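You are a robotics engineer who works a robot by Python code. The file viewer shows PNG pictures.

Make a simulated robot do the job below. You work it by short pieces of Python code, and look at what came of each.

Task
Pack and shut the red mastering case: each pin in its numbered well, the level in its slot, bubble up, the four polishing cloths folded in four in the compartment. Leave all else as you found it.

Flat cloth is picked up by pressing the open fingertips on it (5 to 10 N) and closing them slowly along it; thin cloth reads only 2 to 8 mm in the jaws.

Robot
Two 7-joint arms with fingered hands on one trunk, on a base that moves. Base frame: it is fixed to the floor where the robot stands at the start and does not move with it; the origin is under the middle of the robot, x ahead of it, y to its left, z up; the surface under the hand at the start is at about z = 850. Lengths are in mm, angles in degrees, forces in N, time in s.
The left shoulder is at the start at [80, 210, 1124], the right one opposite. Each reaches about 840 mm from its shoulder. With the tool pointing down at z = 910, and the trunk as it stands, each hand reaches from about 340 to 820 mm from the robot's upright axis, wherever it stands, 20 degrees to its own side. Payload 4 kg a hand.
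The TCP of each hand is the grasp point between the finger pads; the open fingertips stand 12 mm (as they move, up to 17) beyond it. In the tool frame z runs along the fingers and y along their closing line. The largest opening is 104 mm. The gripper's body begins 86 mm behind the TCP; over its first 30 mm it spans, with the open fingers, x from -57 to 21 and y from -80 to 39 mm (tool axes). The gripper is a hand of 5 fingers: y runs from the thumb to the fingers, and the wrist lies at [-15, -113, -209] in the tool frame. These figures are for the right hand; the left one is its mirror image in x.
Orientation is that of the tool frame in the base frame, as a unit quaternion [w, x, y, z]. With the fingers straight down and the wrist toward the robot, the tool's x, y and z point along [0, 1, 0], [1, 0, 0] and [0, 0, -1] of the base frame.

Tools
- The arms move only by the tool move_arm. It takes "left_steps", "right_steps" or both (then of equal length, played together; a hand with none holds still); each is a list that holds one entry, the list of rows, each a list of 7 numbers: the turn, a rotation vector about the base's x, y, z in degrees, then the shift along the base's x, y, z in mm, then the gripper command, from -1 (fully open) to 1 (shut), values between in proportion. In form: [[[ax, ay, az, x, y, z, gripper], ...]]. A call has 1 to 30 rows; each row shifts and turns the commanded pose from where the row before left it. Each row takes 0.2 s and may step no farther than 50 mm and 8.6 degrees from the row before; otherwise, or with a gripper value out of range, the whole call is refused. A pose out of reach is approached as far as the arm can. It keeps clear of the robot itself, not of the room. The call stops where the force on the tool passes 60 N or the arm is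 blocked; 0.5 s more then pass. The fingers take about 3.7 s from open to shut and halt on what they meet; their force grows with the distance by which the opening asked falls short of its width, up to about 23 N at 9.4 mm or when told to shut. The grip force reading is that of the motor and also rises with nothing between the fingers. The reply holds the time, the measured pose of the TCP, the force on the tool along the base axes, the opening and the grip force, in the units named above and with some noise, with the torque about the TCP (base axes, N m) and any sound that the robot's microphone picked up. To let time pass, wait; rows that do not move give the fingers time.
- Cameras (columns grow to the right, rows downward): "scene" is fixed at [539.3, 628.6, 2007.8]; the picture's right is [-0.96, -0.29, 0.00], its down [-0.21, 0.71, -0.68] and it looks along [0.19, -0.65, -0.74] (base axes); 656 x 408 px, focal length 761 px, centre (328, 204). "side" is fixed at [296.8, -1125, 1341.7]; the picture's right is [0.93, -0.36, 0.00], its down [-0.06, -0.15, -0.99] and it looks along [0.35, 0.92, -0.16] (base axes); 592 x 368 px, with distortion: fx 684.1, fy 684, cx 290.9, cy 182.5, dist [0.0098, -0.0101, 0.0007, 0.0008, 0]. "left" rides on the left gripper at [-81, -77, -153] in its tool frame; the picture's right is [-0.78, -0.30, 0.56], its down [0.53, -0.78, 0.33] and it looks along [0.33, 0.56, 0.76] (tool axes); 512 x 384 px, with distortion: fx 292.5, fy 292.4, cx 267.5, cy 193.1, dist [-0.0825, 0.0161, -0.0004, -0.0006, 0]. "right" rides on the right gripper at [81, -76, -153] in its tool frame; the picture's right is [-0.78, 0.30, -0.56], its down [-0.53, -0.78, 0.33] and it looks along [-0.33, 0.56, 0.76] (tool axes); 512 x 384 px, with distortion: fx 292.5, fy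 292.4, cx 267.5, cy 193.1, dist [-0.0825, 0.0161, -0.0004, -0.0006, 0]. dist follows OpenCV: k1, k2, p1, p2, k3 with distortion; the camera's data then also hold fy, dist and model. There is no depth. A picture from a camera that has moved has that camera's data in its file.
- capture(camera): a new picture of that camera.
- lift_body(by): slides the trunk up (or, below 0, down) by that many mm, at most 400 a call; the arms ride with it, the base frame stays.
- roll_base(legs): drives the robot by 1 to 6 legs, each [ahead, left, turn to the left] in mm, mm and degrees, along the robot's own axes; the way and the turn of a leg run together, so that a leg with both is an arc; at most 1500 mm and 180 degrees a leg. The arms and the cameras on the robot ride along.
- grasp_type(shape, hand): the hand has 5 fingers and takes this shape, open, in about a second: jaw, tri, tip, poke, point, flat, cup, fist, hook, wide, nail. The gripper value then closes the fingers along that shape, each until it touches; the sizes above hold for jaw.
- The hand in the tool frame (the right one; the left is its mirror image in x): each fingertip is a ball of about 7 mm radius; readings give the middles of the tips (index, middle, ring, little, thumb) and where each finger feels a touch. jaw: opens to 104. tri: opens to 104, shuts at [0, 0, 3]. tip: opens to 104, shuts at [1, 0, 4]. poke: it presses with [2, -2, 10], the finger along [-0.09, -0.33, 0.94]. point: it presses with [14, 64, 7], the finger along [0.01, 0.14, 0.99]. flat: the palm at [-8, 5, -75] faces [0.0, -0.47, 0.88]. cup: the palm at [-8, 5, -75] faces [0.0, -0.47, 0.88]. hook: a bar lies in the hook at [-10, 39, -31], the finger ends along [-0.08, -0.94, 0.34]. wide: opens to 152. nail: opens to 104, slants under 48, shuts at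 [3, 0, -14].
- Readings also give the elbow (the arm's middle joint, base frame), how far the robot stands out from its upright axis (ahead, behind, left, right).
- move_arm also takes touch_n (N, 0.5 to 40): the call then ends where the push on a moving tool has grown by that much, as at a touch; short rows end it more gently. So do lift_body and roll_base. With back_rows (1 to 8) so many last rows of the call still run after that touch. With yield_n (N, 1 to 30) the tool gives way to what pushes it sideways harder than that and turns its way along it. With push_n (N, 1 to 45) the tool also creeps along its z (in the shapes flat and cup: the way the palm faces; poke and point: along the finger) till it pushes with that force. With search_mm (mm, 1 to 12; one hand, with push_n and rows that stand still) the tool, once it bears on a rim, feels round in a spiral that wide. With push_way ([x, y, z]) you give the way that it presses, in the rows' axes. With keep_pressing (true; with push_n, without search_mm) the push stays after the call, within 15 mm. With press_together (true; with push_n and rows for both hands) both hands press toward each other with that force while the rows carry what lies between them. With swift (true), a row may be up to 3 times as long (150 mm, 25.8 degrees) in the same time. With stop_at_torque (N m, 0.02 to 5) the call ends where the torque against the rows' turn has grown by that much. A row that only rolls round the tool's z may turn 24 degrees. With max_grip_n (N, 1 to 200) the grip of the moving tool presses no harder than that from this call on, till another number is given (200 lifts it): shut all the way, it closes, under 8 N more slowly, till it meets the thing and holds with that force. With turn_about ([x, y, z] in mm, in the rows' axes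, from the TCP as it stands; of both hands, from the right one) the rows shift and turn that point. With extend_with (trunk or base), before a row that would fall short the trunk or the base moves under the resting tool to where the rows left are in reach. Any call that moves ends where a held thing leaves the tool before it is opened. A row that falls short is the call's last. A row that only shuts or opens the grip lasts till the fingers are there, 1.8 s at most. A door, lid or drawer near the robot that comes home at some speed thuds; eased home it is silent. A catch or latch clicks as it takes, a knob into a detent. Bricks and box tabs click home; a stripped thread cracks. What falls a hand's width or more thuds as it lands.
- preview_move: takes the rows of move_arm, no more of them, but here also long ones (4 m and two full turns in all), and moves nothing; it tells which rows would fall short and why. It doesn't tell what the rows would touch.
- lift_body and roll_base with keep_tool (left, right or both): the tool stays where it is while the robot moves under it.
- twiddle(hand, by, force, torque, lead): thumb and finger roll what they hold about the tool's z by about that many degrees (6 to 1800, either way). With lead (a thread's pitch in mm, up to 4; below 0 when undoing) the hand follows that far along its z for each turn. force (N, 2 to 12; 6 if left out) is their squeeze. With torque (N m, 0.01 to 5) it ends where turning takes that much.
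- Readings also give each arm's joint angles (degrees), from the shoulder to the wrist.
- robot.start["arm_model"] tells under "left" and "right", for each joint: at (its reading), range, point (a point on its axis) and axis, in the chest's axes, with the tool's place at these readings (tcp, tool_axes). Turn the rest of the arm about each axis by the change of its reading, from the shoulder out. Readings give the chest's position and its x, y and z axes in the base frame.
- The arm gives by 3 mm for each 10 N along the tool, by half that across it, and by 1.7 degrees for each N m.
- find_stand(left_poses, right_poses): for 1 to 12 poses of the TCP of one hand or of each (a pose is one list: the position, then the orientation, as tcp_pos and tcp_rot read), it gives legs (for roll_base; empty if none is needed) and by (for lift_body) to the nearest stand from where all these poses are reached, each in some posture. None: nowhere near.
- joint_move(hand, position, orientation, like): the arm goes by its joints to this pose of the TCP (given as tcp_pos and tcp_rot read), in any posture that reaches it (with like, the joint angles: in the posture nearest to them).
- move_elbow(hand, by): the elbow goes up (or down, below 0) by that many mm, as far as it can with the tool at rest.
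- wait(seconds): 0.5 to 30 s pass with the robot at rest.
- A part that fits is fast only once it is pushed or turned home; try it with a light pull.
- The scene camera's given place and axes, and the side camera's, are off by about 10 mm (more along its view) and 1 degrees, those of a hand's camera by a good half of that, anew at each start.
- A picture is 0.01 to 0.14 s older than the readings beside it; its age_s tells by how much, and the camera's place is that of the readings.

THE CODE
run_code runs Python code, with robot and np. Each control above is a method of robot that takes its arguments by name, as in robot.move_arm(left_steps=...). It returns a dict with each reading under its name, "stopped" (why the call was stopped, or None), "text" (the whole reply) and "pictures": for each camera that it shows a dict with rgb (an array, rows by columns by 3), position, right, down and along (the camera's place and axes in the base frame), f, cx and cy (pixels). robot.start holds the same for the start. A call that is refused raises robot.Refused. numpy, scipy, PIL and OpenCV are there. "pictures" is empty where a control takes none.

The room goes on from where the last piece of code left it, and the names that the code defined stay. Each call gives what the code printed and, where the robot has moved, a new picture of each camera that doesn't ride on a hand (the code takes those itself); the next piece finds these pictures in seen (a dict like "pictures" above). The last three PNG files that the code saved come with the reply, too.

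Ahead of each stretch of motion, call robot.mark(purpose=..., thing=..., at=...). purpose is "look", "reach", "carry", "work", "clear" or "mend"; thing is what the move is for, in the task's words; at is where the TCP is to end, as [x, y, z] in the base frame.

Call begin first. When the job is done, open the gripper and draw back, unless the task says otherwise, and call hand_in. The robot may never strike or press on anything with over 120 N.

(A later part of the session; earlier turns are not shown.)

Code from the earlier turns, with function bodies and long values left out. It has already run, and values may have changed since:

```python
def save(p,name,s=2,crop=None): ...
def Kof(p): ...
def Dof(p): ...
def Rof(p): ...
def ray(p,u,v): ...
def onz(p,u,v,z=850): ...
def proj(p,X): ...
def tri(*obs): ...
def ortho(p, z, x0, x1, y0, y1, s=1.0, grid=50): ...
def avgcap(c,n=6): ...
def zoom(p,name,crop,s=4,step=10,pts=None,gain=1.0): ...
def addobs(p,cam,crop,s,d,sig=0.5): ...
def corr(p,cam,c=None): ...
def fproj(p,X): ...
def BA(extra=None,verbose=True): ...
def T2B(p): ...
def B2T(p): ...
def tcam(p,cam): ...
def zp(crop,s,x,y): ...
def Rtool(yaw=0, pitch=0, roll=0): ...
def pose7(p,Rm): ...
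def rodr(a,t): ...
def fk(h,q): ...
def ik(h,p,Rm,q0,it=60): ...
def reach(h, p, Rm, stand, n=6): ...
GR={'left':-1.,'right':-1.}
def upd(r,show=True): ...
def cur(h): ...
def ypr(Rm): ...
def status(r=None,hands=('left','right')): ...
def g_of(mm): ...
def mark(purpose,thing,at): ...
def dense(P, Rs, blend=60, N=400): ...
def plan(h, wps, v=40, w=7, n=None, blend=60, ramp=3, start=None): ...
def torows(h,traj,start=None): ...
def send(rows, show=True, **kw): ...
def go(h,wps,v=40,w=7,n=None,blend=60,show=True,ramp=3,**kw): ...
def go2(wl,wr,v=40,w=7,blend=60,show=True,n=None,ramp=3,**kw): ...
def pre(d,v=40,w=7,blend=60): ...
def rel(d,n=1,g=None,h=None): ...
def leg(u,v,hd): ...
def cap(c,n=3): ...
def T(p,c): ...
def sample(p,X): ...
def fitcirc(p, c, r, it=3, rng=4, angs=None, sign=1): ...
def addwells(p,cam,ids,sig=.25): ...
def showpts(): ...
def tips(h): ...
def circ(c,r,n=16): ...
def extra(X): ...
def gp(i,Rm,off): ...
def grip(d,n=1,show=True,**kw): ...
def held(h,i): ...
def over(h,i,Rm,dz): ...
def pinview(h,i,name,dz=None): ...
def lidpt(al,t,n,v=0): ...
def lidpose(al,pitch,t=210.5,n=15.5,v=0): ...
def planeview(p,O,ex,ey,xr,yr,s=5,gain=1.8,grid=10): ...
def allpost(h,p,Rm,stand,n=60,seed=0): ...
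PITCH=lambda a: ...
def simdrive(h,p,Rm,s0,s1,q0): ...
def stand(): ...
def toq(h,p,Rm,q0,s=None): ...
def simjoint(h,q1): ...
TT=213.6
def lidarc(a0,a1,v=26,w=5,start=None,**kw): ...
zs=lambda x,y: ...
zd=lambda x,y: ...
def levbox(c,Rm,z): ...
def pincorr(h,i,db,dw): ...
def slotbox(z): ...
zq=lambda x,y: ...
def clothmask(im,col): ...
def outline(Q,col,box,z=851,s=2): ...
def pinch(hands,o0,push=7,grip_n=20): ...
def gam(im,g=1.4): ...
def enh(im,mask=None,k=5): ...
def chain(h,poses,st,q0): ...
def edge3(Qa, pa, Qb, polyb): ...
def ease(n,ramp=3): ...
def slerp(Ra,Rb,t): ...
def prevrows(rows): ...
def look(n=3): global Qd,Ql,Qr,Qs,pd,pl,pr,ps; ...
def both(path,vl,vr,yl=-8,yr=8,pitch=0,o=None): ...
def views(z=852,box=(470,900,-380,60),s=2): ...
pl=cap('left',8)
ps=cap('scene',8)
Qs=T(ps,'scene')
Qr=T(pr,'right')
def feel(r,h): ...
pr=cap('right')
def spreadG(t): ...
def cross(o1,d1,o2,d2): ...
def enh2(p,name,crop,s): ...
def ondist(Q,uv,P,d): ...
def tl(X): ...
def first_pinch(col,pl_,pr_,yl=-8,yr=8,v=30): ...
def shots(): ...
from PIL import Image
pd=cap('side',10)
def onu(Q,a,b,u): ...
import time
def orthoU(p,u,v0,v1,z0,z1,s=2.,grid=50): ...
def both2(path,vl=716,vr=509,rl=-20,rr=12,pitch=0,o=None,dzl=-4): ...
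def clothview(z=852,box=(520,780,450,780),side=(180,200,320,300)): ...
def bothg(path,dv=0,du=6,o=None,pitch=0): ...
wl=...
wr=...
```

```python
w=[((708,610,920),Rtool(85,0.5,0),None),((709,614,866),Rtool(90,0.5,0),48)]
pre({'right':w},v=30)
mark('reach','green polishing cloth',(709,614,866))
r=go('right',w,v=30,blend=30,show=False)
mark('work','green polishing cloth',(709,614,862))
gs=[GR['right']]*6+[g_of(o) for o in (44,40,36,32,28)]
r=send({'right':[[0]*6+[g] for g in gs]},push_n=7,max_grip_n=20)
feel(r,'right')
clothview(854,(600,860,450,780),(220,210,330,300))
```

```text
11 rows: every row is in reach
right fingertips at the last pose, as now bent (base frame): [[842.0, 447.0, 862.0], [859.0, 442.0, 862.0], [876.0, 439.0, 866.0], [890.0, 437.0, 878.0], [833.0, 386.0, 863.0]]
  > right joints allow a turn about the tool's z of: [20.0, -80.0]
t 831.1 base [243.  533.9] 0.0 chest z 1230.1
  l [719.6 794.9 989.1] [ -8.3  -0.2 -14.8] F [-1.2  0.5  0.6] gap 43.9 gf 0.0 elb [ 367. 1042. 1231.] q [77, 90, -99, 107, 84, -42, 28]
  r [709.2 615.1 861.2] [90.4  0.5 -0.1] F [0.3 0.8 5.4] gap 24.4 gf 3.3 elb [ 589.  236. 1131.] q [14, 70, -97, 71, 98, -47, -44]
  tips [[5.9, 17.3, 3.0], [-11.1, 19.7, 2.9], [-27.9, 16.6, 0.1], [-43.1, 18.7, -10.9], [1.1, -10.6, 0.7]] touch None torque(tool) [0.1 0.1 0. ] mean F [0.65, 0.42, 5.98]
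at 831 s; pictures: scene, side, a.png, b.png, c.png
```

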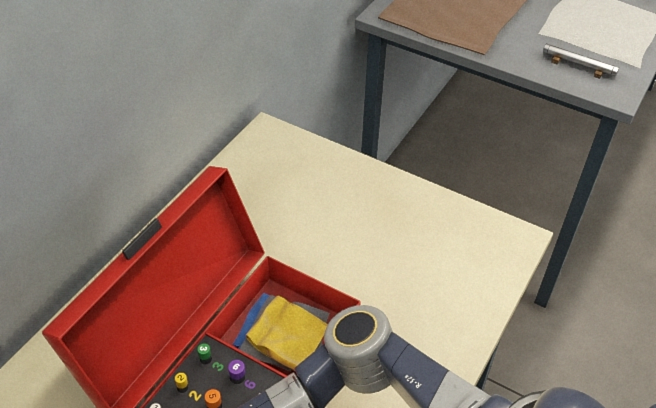

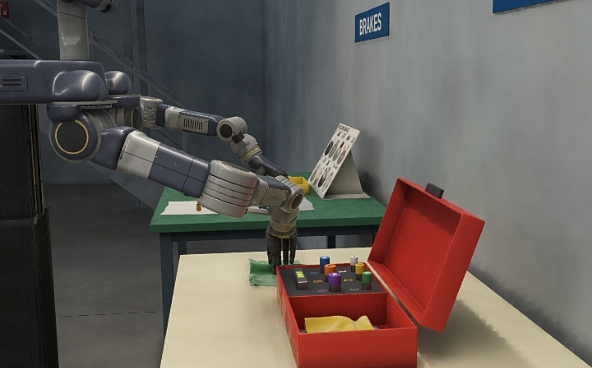

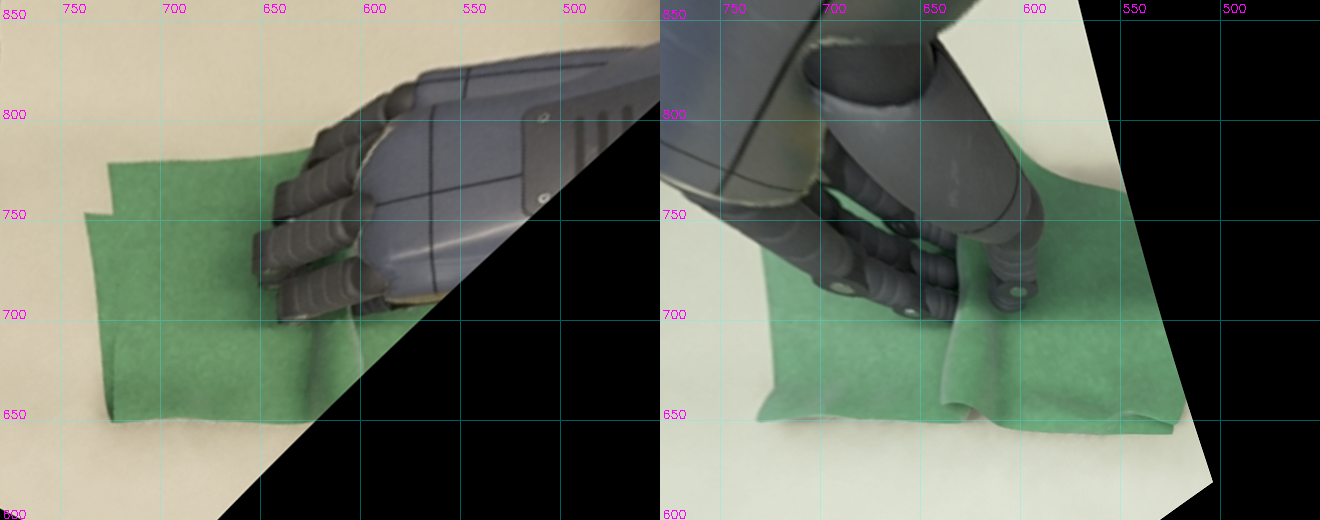

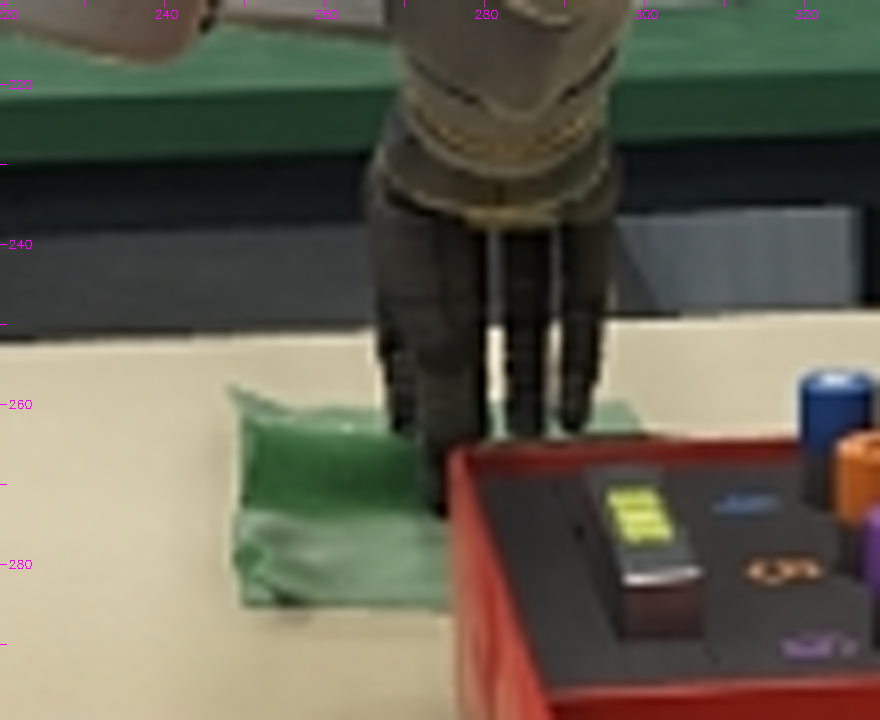

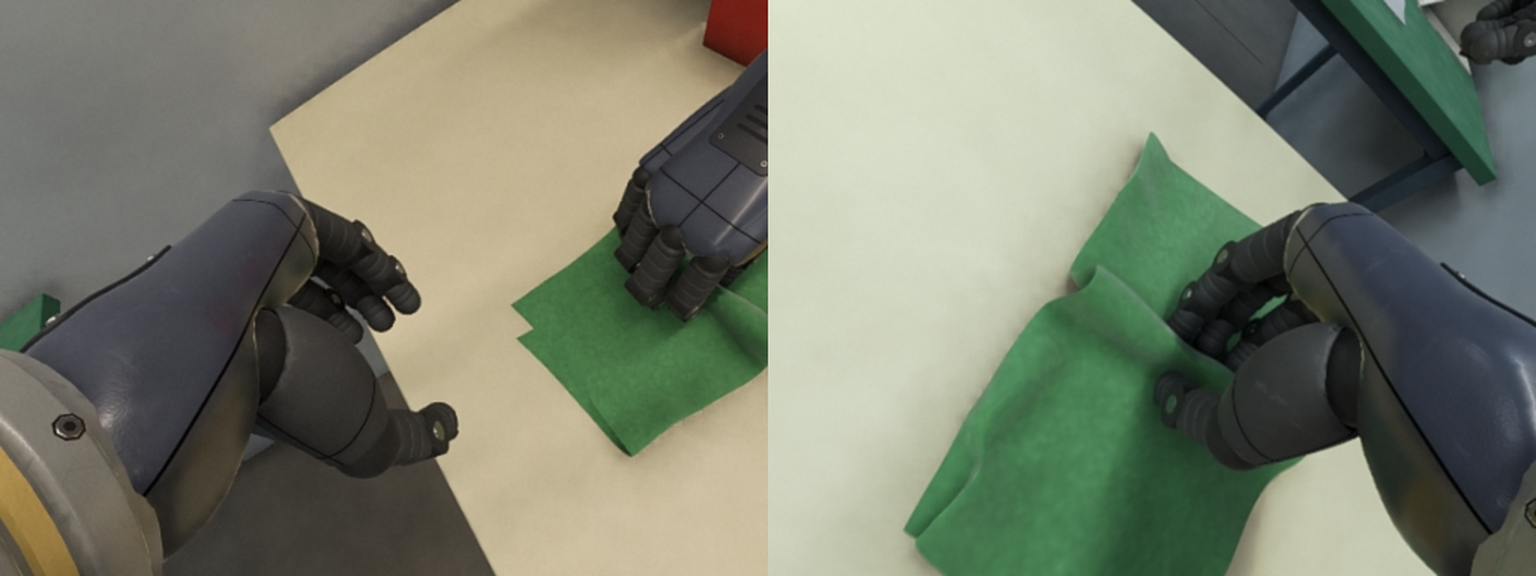

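```python
gs=[g_of(o) for o in (22,17,12,8)]+[1.]*3
r=send({'right':[[0]*6+[g] for g in gs]},push_n=7,max_grip_n=20)
feel(r,'right')
if not r['stopped']:
    mark('carry','green polishing cloth',(820,133,910))
    r=go('right',[((709,615,900),None,None),((709,615,975),Rtool(90,0,0),None),((690,605,1012),Rtool(84,0,0),None)],v=22,blend=20)
time.sleep(0.4)
look(3)
zoom(pd,'b.png',(210,180,330,300),7,gain=1.2)
Image.fromarray(np.hstack([pl['rgb'],pr['rgb']])).resize((1536,576),Image.LANCZOS).save('c.png')
```

```text
> right joints allow a turn about the tool's z of: [20.0, -80.0]
t 833.9 base [242.9 533.9] 0.0 chest z 1230.1
  l [719.5 794.6 989.1] [ -8.3  -0.2 -14.8] F [-1.3  0.4  0.6] gap 43.9 gf 0.0 elb [ 367. 1042. 1231.] q [77, 90, -99, 107, 84, -42, 28]
  r [709.8 615.1 861.6] [90.4  0.6 -0.2] F [ 0.8 -1.   8.2] gap 8.5 gf 20.2 elb [ 589.  236. 1130.] q [14, 70, -97, 70, 98, -47, -44]
  tips [[5.5, 11.4, 2.8], [-11.1, 11.9, 2.8], [-27.9, 7.7, 1.5], [-42.2, 9.2, -11.3], [1.2, -2.1, 0.1]] touch None torque(tool) [0.1 0.1 0. ] mean F [0.1, -0.27, 6.76]
  > right joints allow a turn about the tool's z of: [200.0, -130.0]
t 836.4 base [242.9 533.9] 0.0 chest z 1229.5
  l [719.9 794.9 988.9] [ -8.3  -0.2 -14.8] F [-0.6 -0.2  1.4] gap 43.9 gf 0.0 elb [ 367. 1042. 1231.] q [77, 90, -99, 107, 84, -42, 28]
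  r [ 689.6  604.6 1008.4] [84.2 -0.5  0.3] F [ 1.9  2.2 -1.5] gap 6.4 gf 20.5 elb [ 595.  206. 1221.] q [20, 88, -90, 87, 100, -55, -20]
at 837 s; pictures: scene, side, b.png, c.png
```

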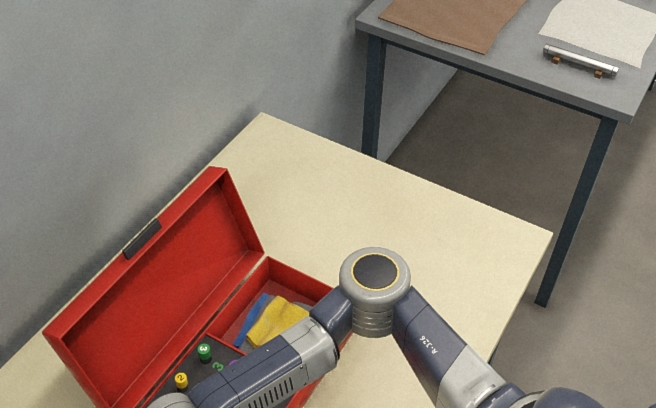

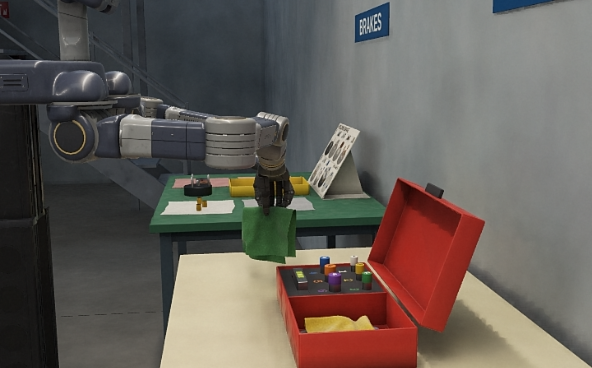

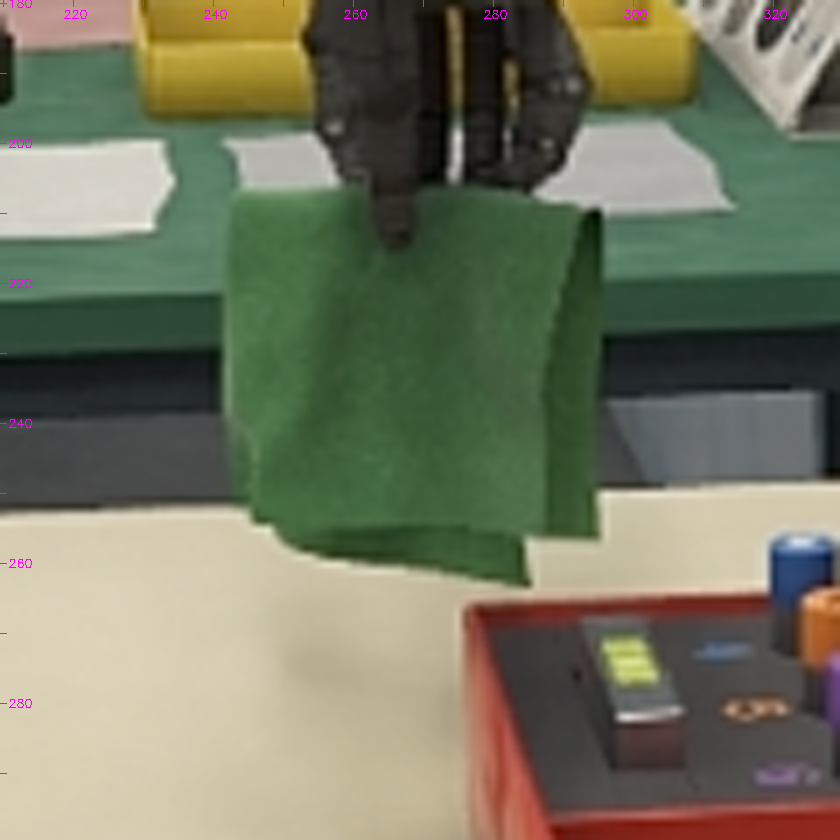

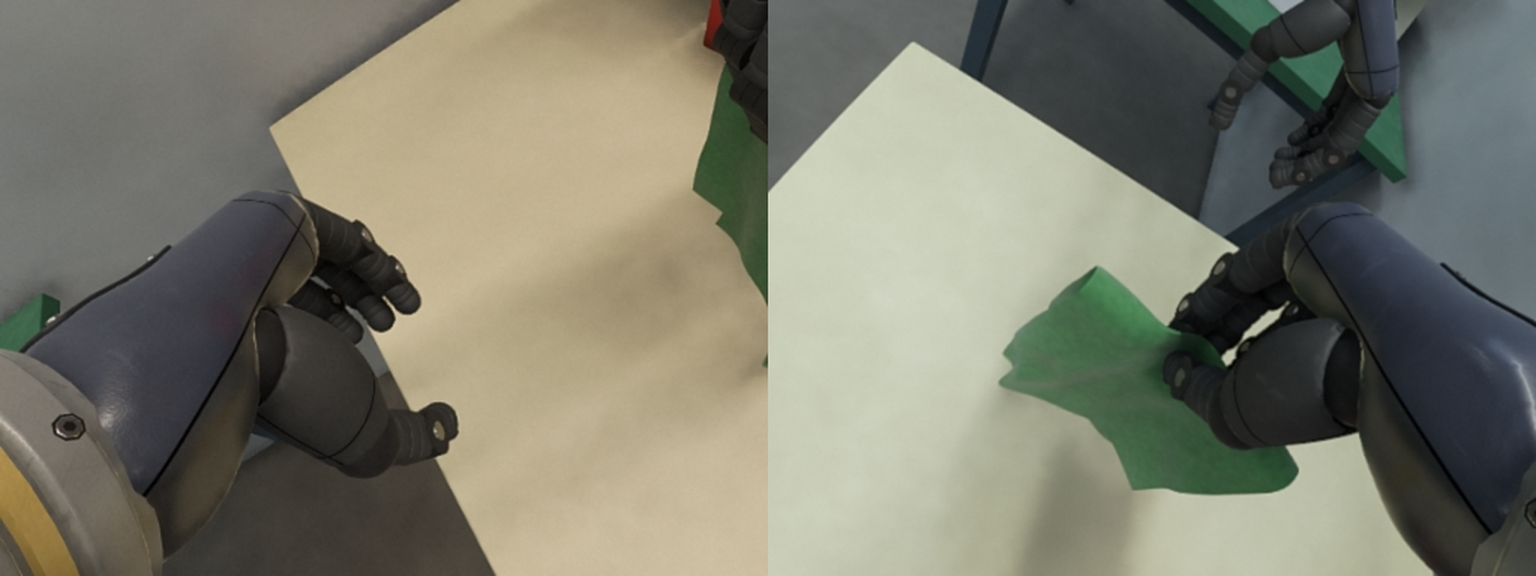

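```python
w=[((625,490,1022),Rtool(52,0,0),None),((622,260,1022),Rtool(14,0,0),None),((640,140,1020),Rtool(8,0,0),None)]
pre({'right':w},v=38,w=7,blend=70)
r=go('right',w,v=38,w=7,blend=70)
time.sleep(0.4)
look(3)
zoom(pd,'b.png',(210,210,330,340),7,gain=1.2)
zoom(pr,'a.png',(130,150,380,384),4,gain=1.2)
zoom(ps,'c.png',(230,250,440,400),5,gain=1.2)
```

```text
17 rows: every row is in reach
right fingertips at the last pose, as now bent (base frame): [[668.0, -23.0, 1016.0], [664.0, -38.0, 1017.0], [658.0, -55.0, 1020.0], [657.0, -70.0, 1032.0], [654.0, -25.0, 1020.0]]
  > right joints allow a turn about the tool's z of: [20.0, -160.0]
t 842.1 base [242.9 533.9] 0.0 chest z 1230.4
  l [719.8 793.7 989.2] [ -8.3  -0.2 -14.8] F [-0.2  0.1  1.3] gap 43.9 gf 0.1 elb [ 368. 1042. 1231.] q [77, 90, -99, 107, 84, -42, 28]
  r [ 639.9  140.1 1020.2] [7.7 0.2 0. ] F [-0.8  0.8 -0.8] gap 6.4 gf 20.3 elb [ 237.   38. 1266.] q [102, 96, -94, 113, 92, -46, 3]
at 843 s; pictures: scene, side, b.png, a.png, c.png
```

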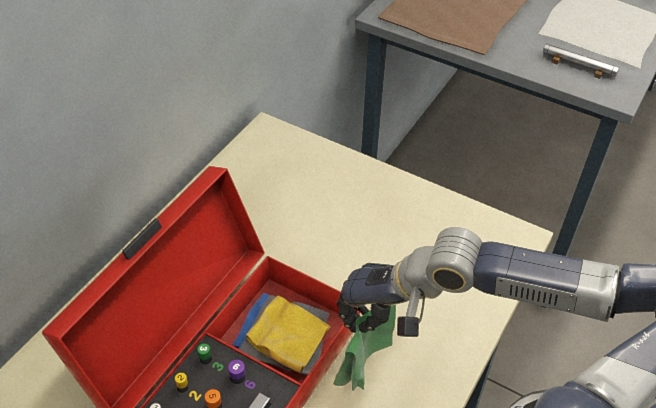

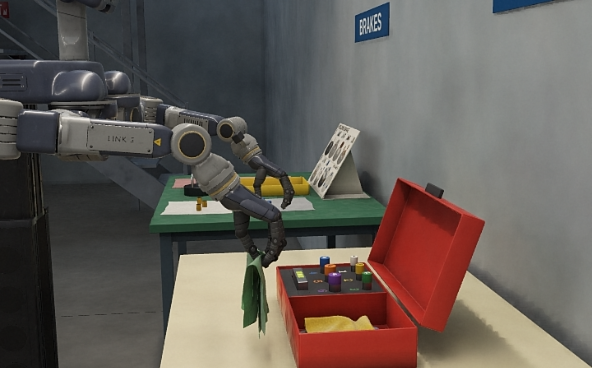

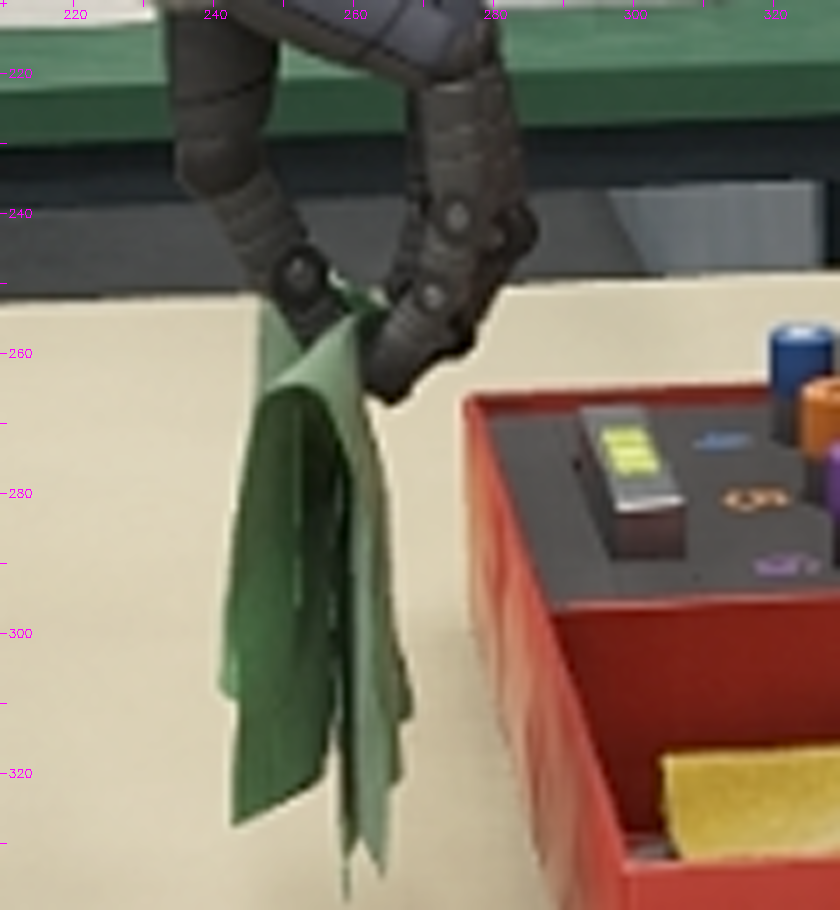

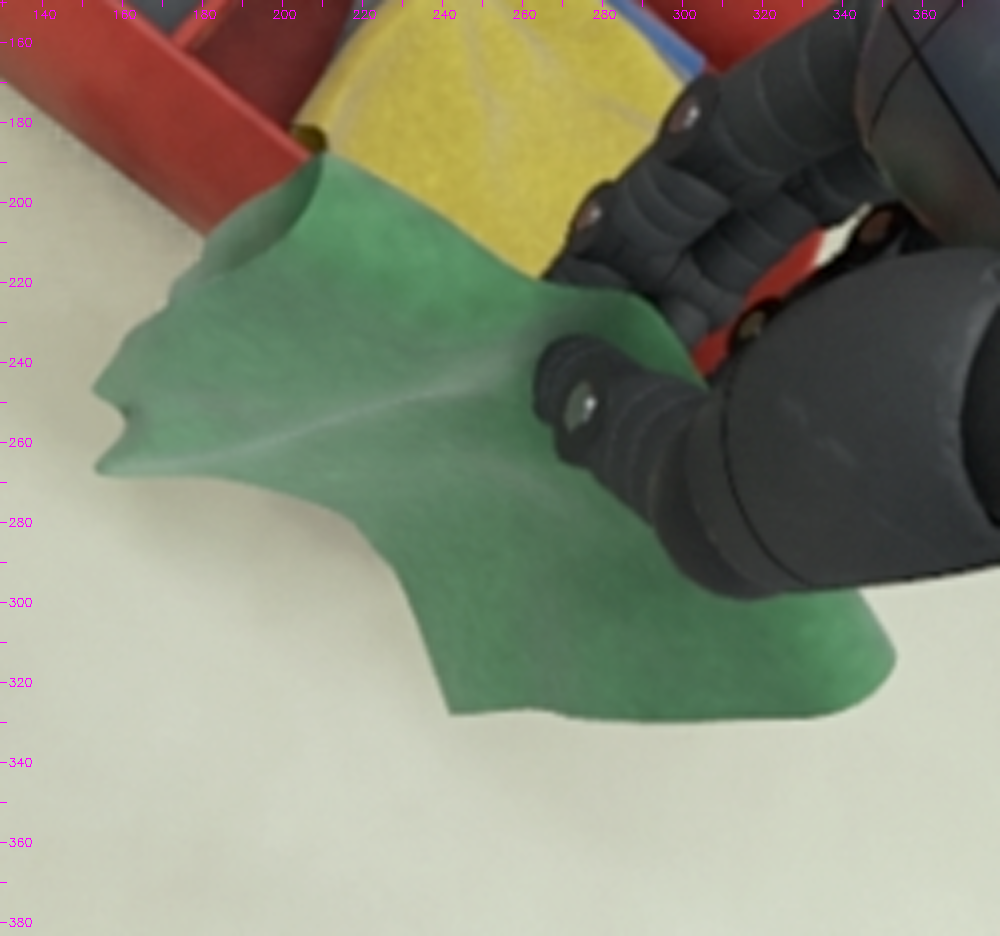

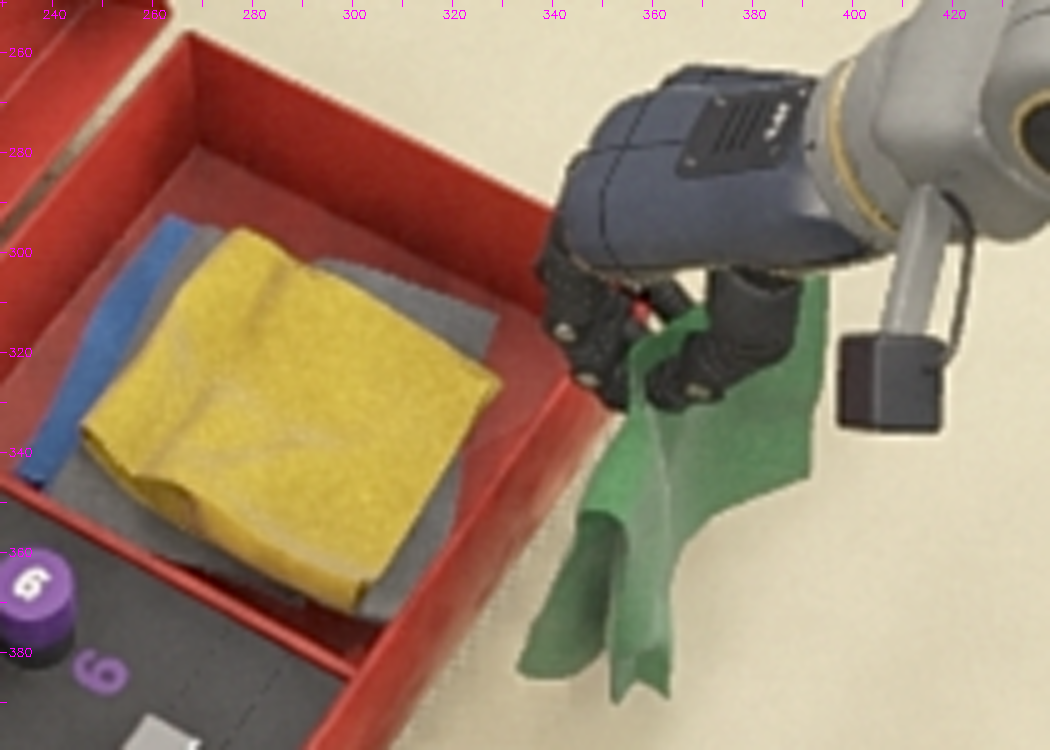

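```python
Ry=Rtool(10,0,0)
w=[((662,140,1005),Ry,None),((705,140,978),Ry,None),((752,140,946),Ry,None),((796,140,924),Ry,None),((832,140,913),Ry,None)]
pre({'right':w},v=22,blend=30)
r=go('right',w,v=22,blend=30)
look(3)
zoom(pr,'a.png',(100,130,380,384),4,gain=1.3)
zoom(ps,'b.png',(225,255,365,385),6,gain=1.3)
zoom(pd,'c.png',(290,280,420,345),8,gain=1.3)
```

```text
13 rows: every row is in reach
right fingertips at the last pose, as now bent (base frame): [[854.0, -71.0, 908.0], [849.0, -86.0, 909.0], [845.0, -103.0, 912.0], [845.0, -118.0, 924.0], [840.0, -74.0, 912.0]]
  > right joints allow a turn about the tool's z of: [140.0, -70.0]
t 845.5 base [242.9 533.9] 0.0 chest z 1230.4
  l [719.6 793.8 989.3] [ -8.3  -0.3 -14.7] F [0.1 0.2 1.7] gap 43.9 gf 0.1 elb [ 367. 1042. 1231.] q [77, 90, -99, 107, 84, -42, 28]
  r [832.2 139.8 912.5] [10.  -0.   0.2] F [0.4 0.3 1.2] gap 6.4 gf 19.8 elb [ 432.   50. 1189.] q [64, 81, -101, 70, 88, -40, -4]
at 846 s; pictures: scene, side, a.png, b.png, c.png
```

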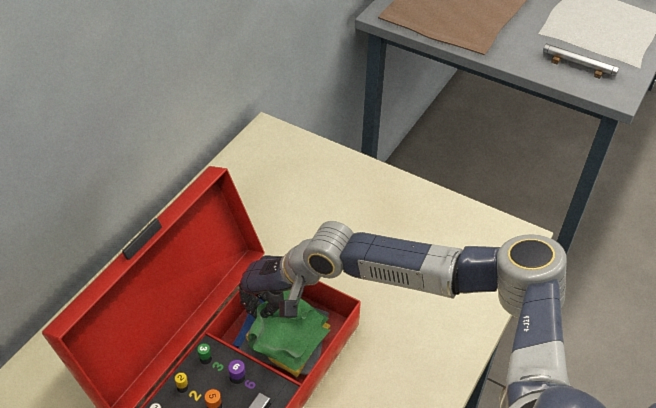

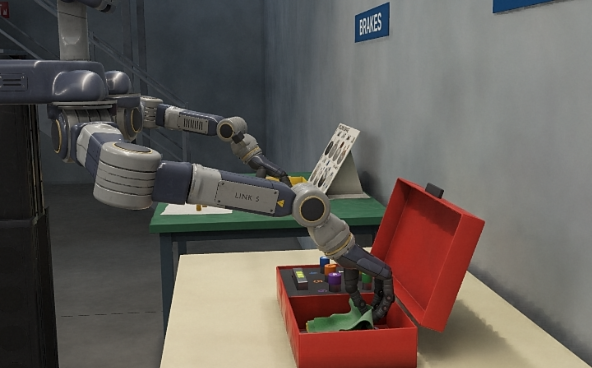

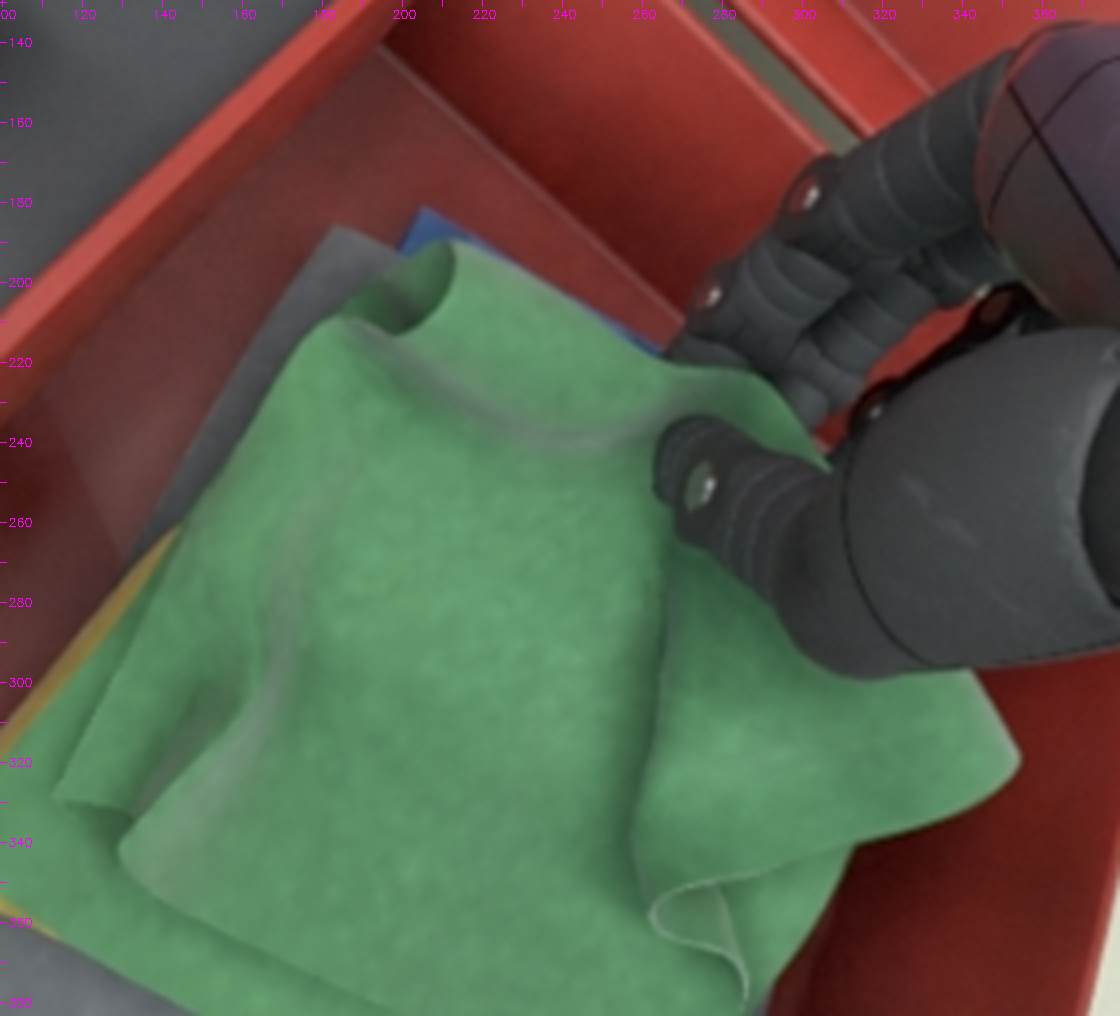

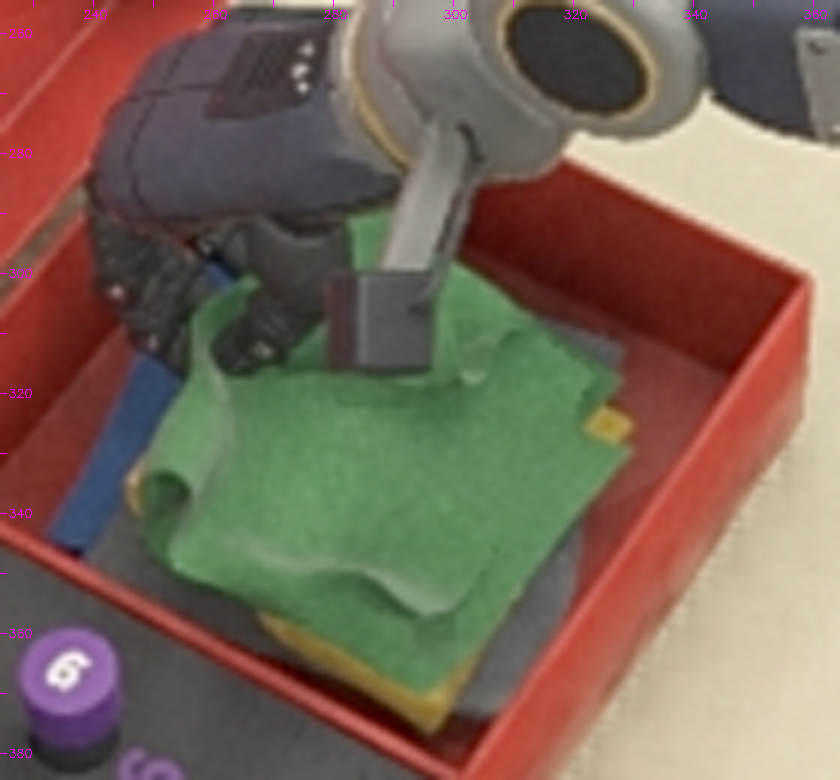

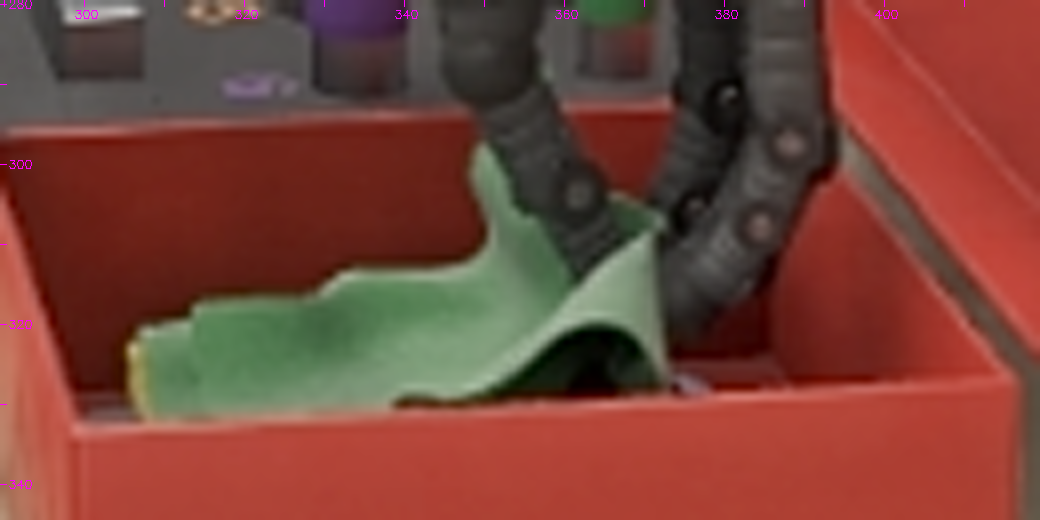

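```python
r=go('right',[((843,140,911),Rtool(16,0,0),None)],v=10,w=4,show=False)
r=send({'right':rel((6,0,0),3,g_of(26),'right')},show=False)
mark('clear','green polishing cloth',(765,125,1020))
r=go('right',[((851,138,922),Rtool(14,0,0),None),((853,134,955),Rtool(8,0,0),None),((765,125,1020),Rtool(0,0,0),44)],v=30,blend=20)
look(4)
zoom(pr,'a.png',(100,140,290,345),5,gain=1.5)
zoom(pd,'b.png',(290,280,420,345),8,gain=1.3)
Image.fromarray(np.hstack([gam(ortho(Qr,900,680,910,20,250,3)),gam(ortho(Qs,900,680,910,20,250,3))])).save('c.png')
```

```text
> right joints allow a turn about the tool's z of: [10.0, -110.0]
t 849.8 base [242.8 534. ] 0.0 chest z 1229.3
  l [719.9 793.8 989.2] [ -8.3  -0.3 -14.7] F [0.  0.3 1.5] gap 43.9 gf 0.1 elb [ 367. 1042. 1231.] q [77, 90, -99, 107, 84, -42, 28]
  r [ 767.   124.8 1019.4] [ 0.1  0.  -0.3] F [0.1 0.8 0.3] gap 41.6 gf 0.0 elb [ 364.   31. 1270.] q [78, 97, -97, 90, 87, -46, 16]
at 850 s; pictures: scene, side, a.png, b.png, c.png
```

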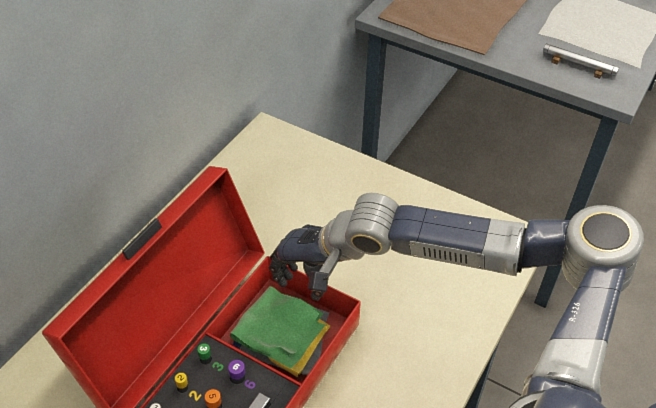

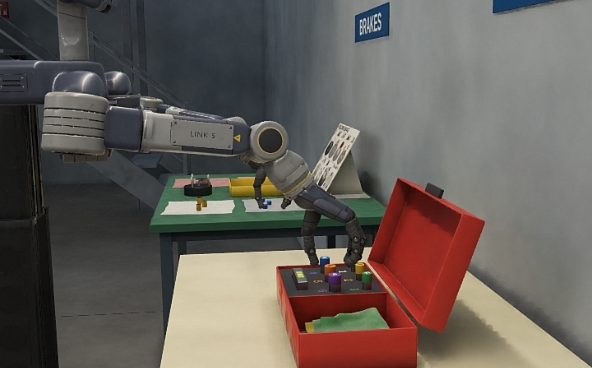

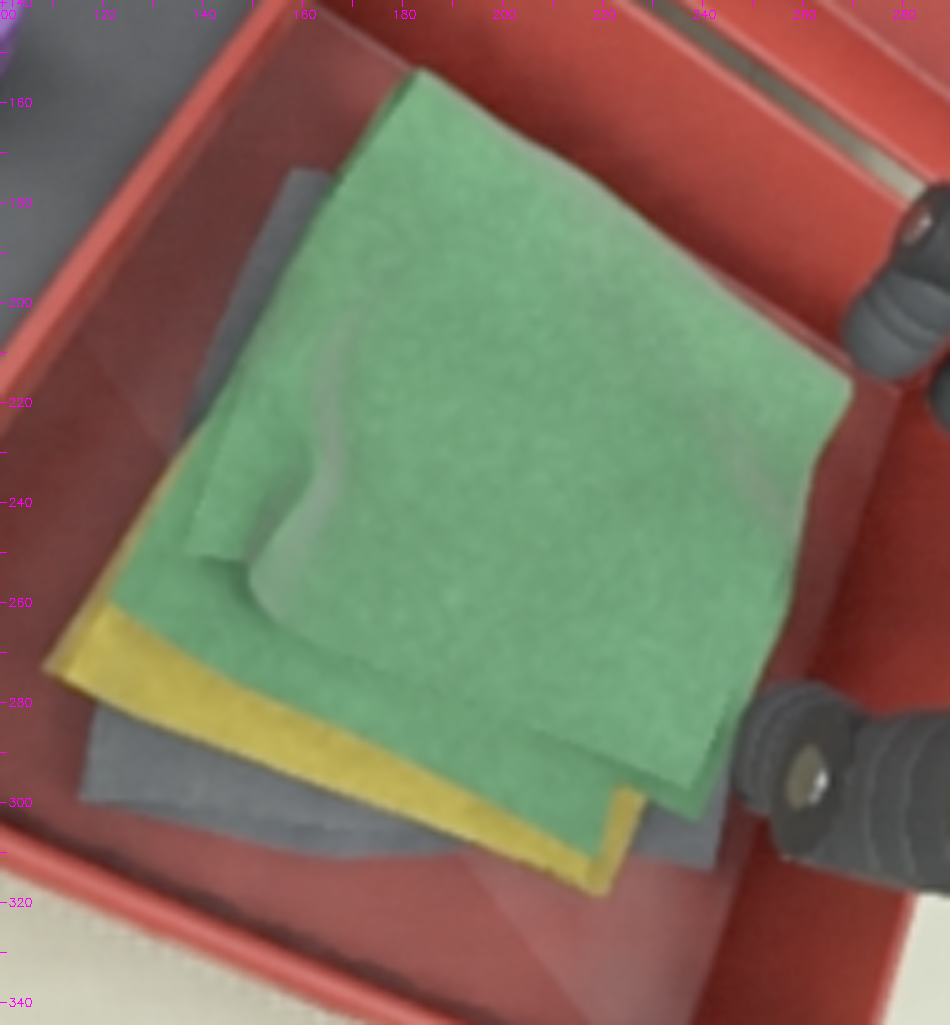

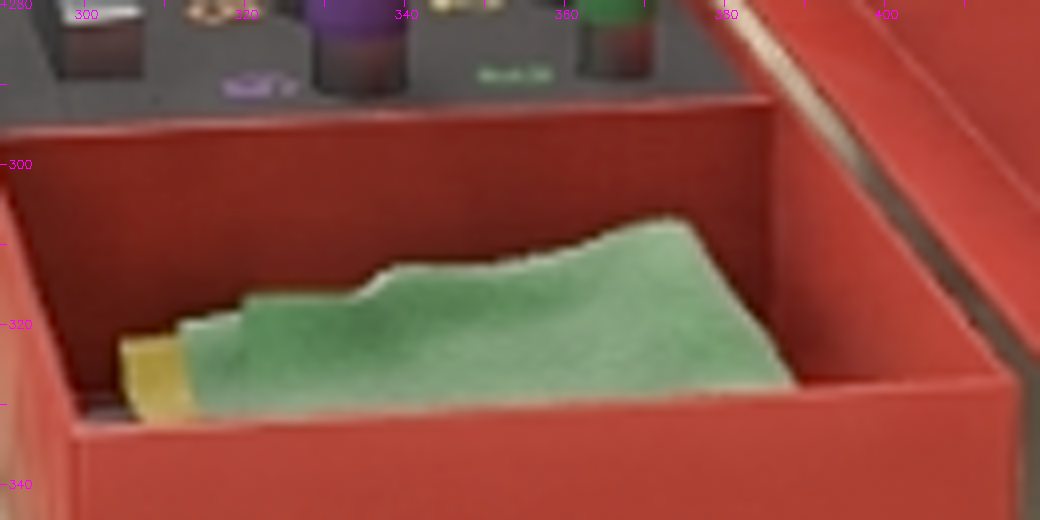

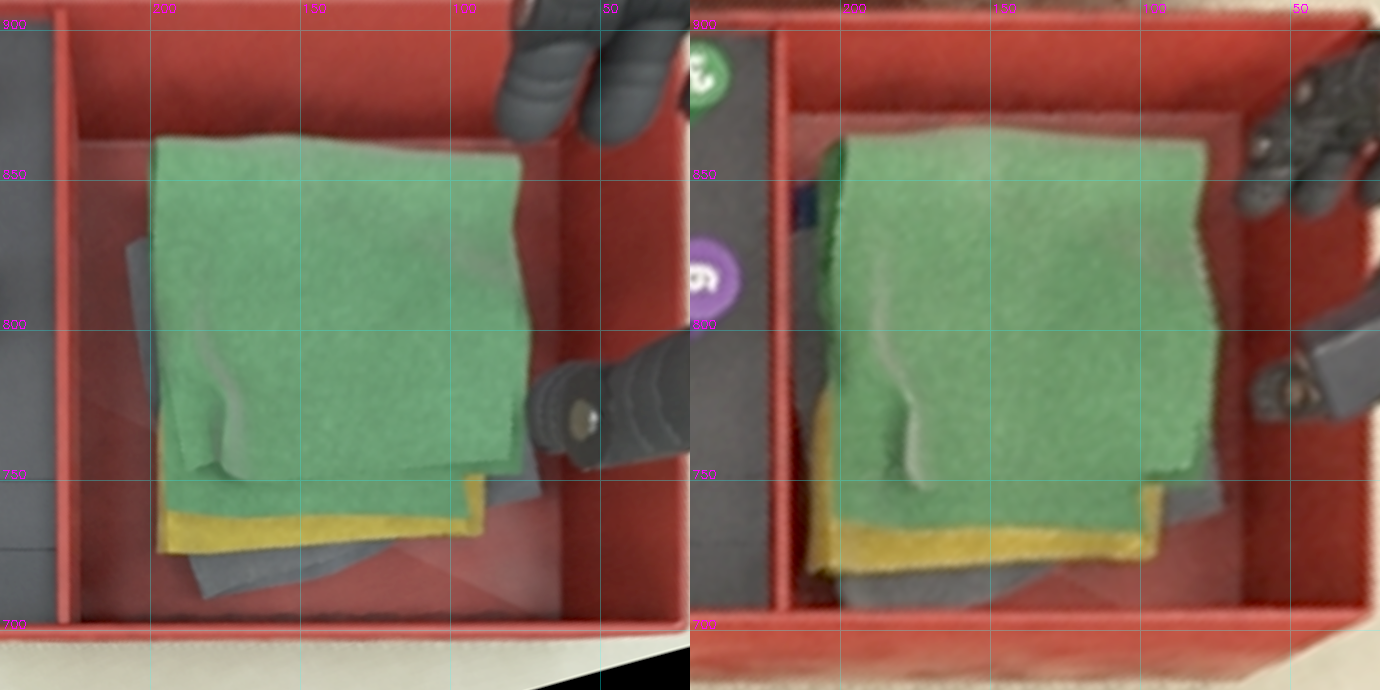

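```python
print(TT)
for a in (109.7,90,60,30,12,0):
    p=lidpose(a,PITCH(a),TT);print(a,PITCH(a),p if not isinstance(p,tuple) else [np.round(p[0],1)])
zoom(ps,'a.png',(30,150,370,408),4,gain=1.1)
zoom(pd,'b.png',(260,165,500,368),5,gain=1.2)
Image.fromarray(pr['rgb']).resize((1024,768),Image.LANCZOS).save('c.png')
```

```text
213.6
109.7 0.0 [array([ 986.6,  234. , 1119.1])]
90 12.703172978505627 [array([ 914.8,  234. , 1136.7])]
60 32.04810644831116 [array([ 804.9,  234. , 1115.4])]
30 51.393039918116685 [array([ 720.3,  234. , 1042.2])]
12 63.0 [array([691.4, 234. , 981. ])]
0 63.0 [array([683.5, 234. , 937. ])]
at 850 s; pictures: a.png, b.png, c.png
```

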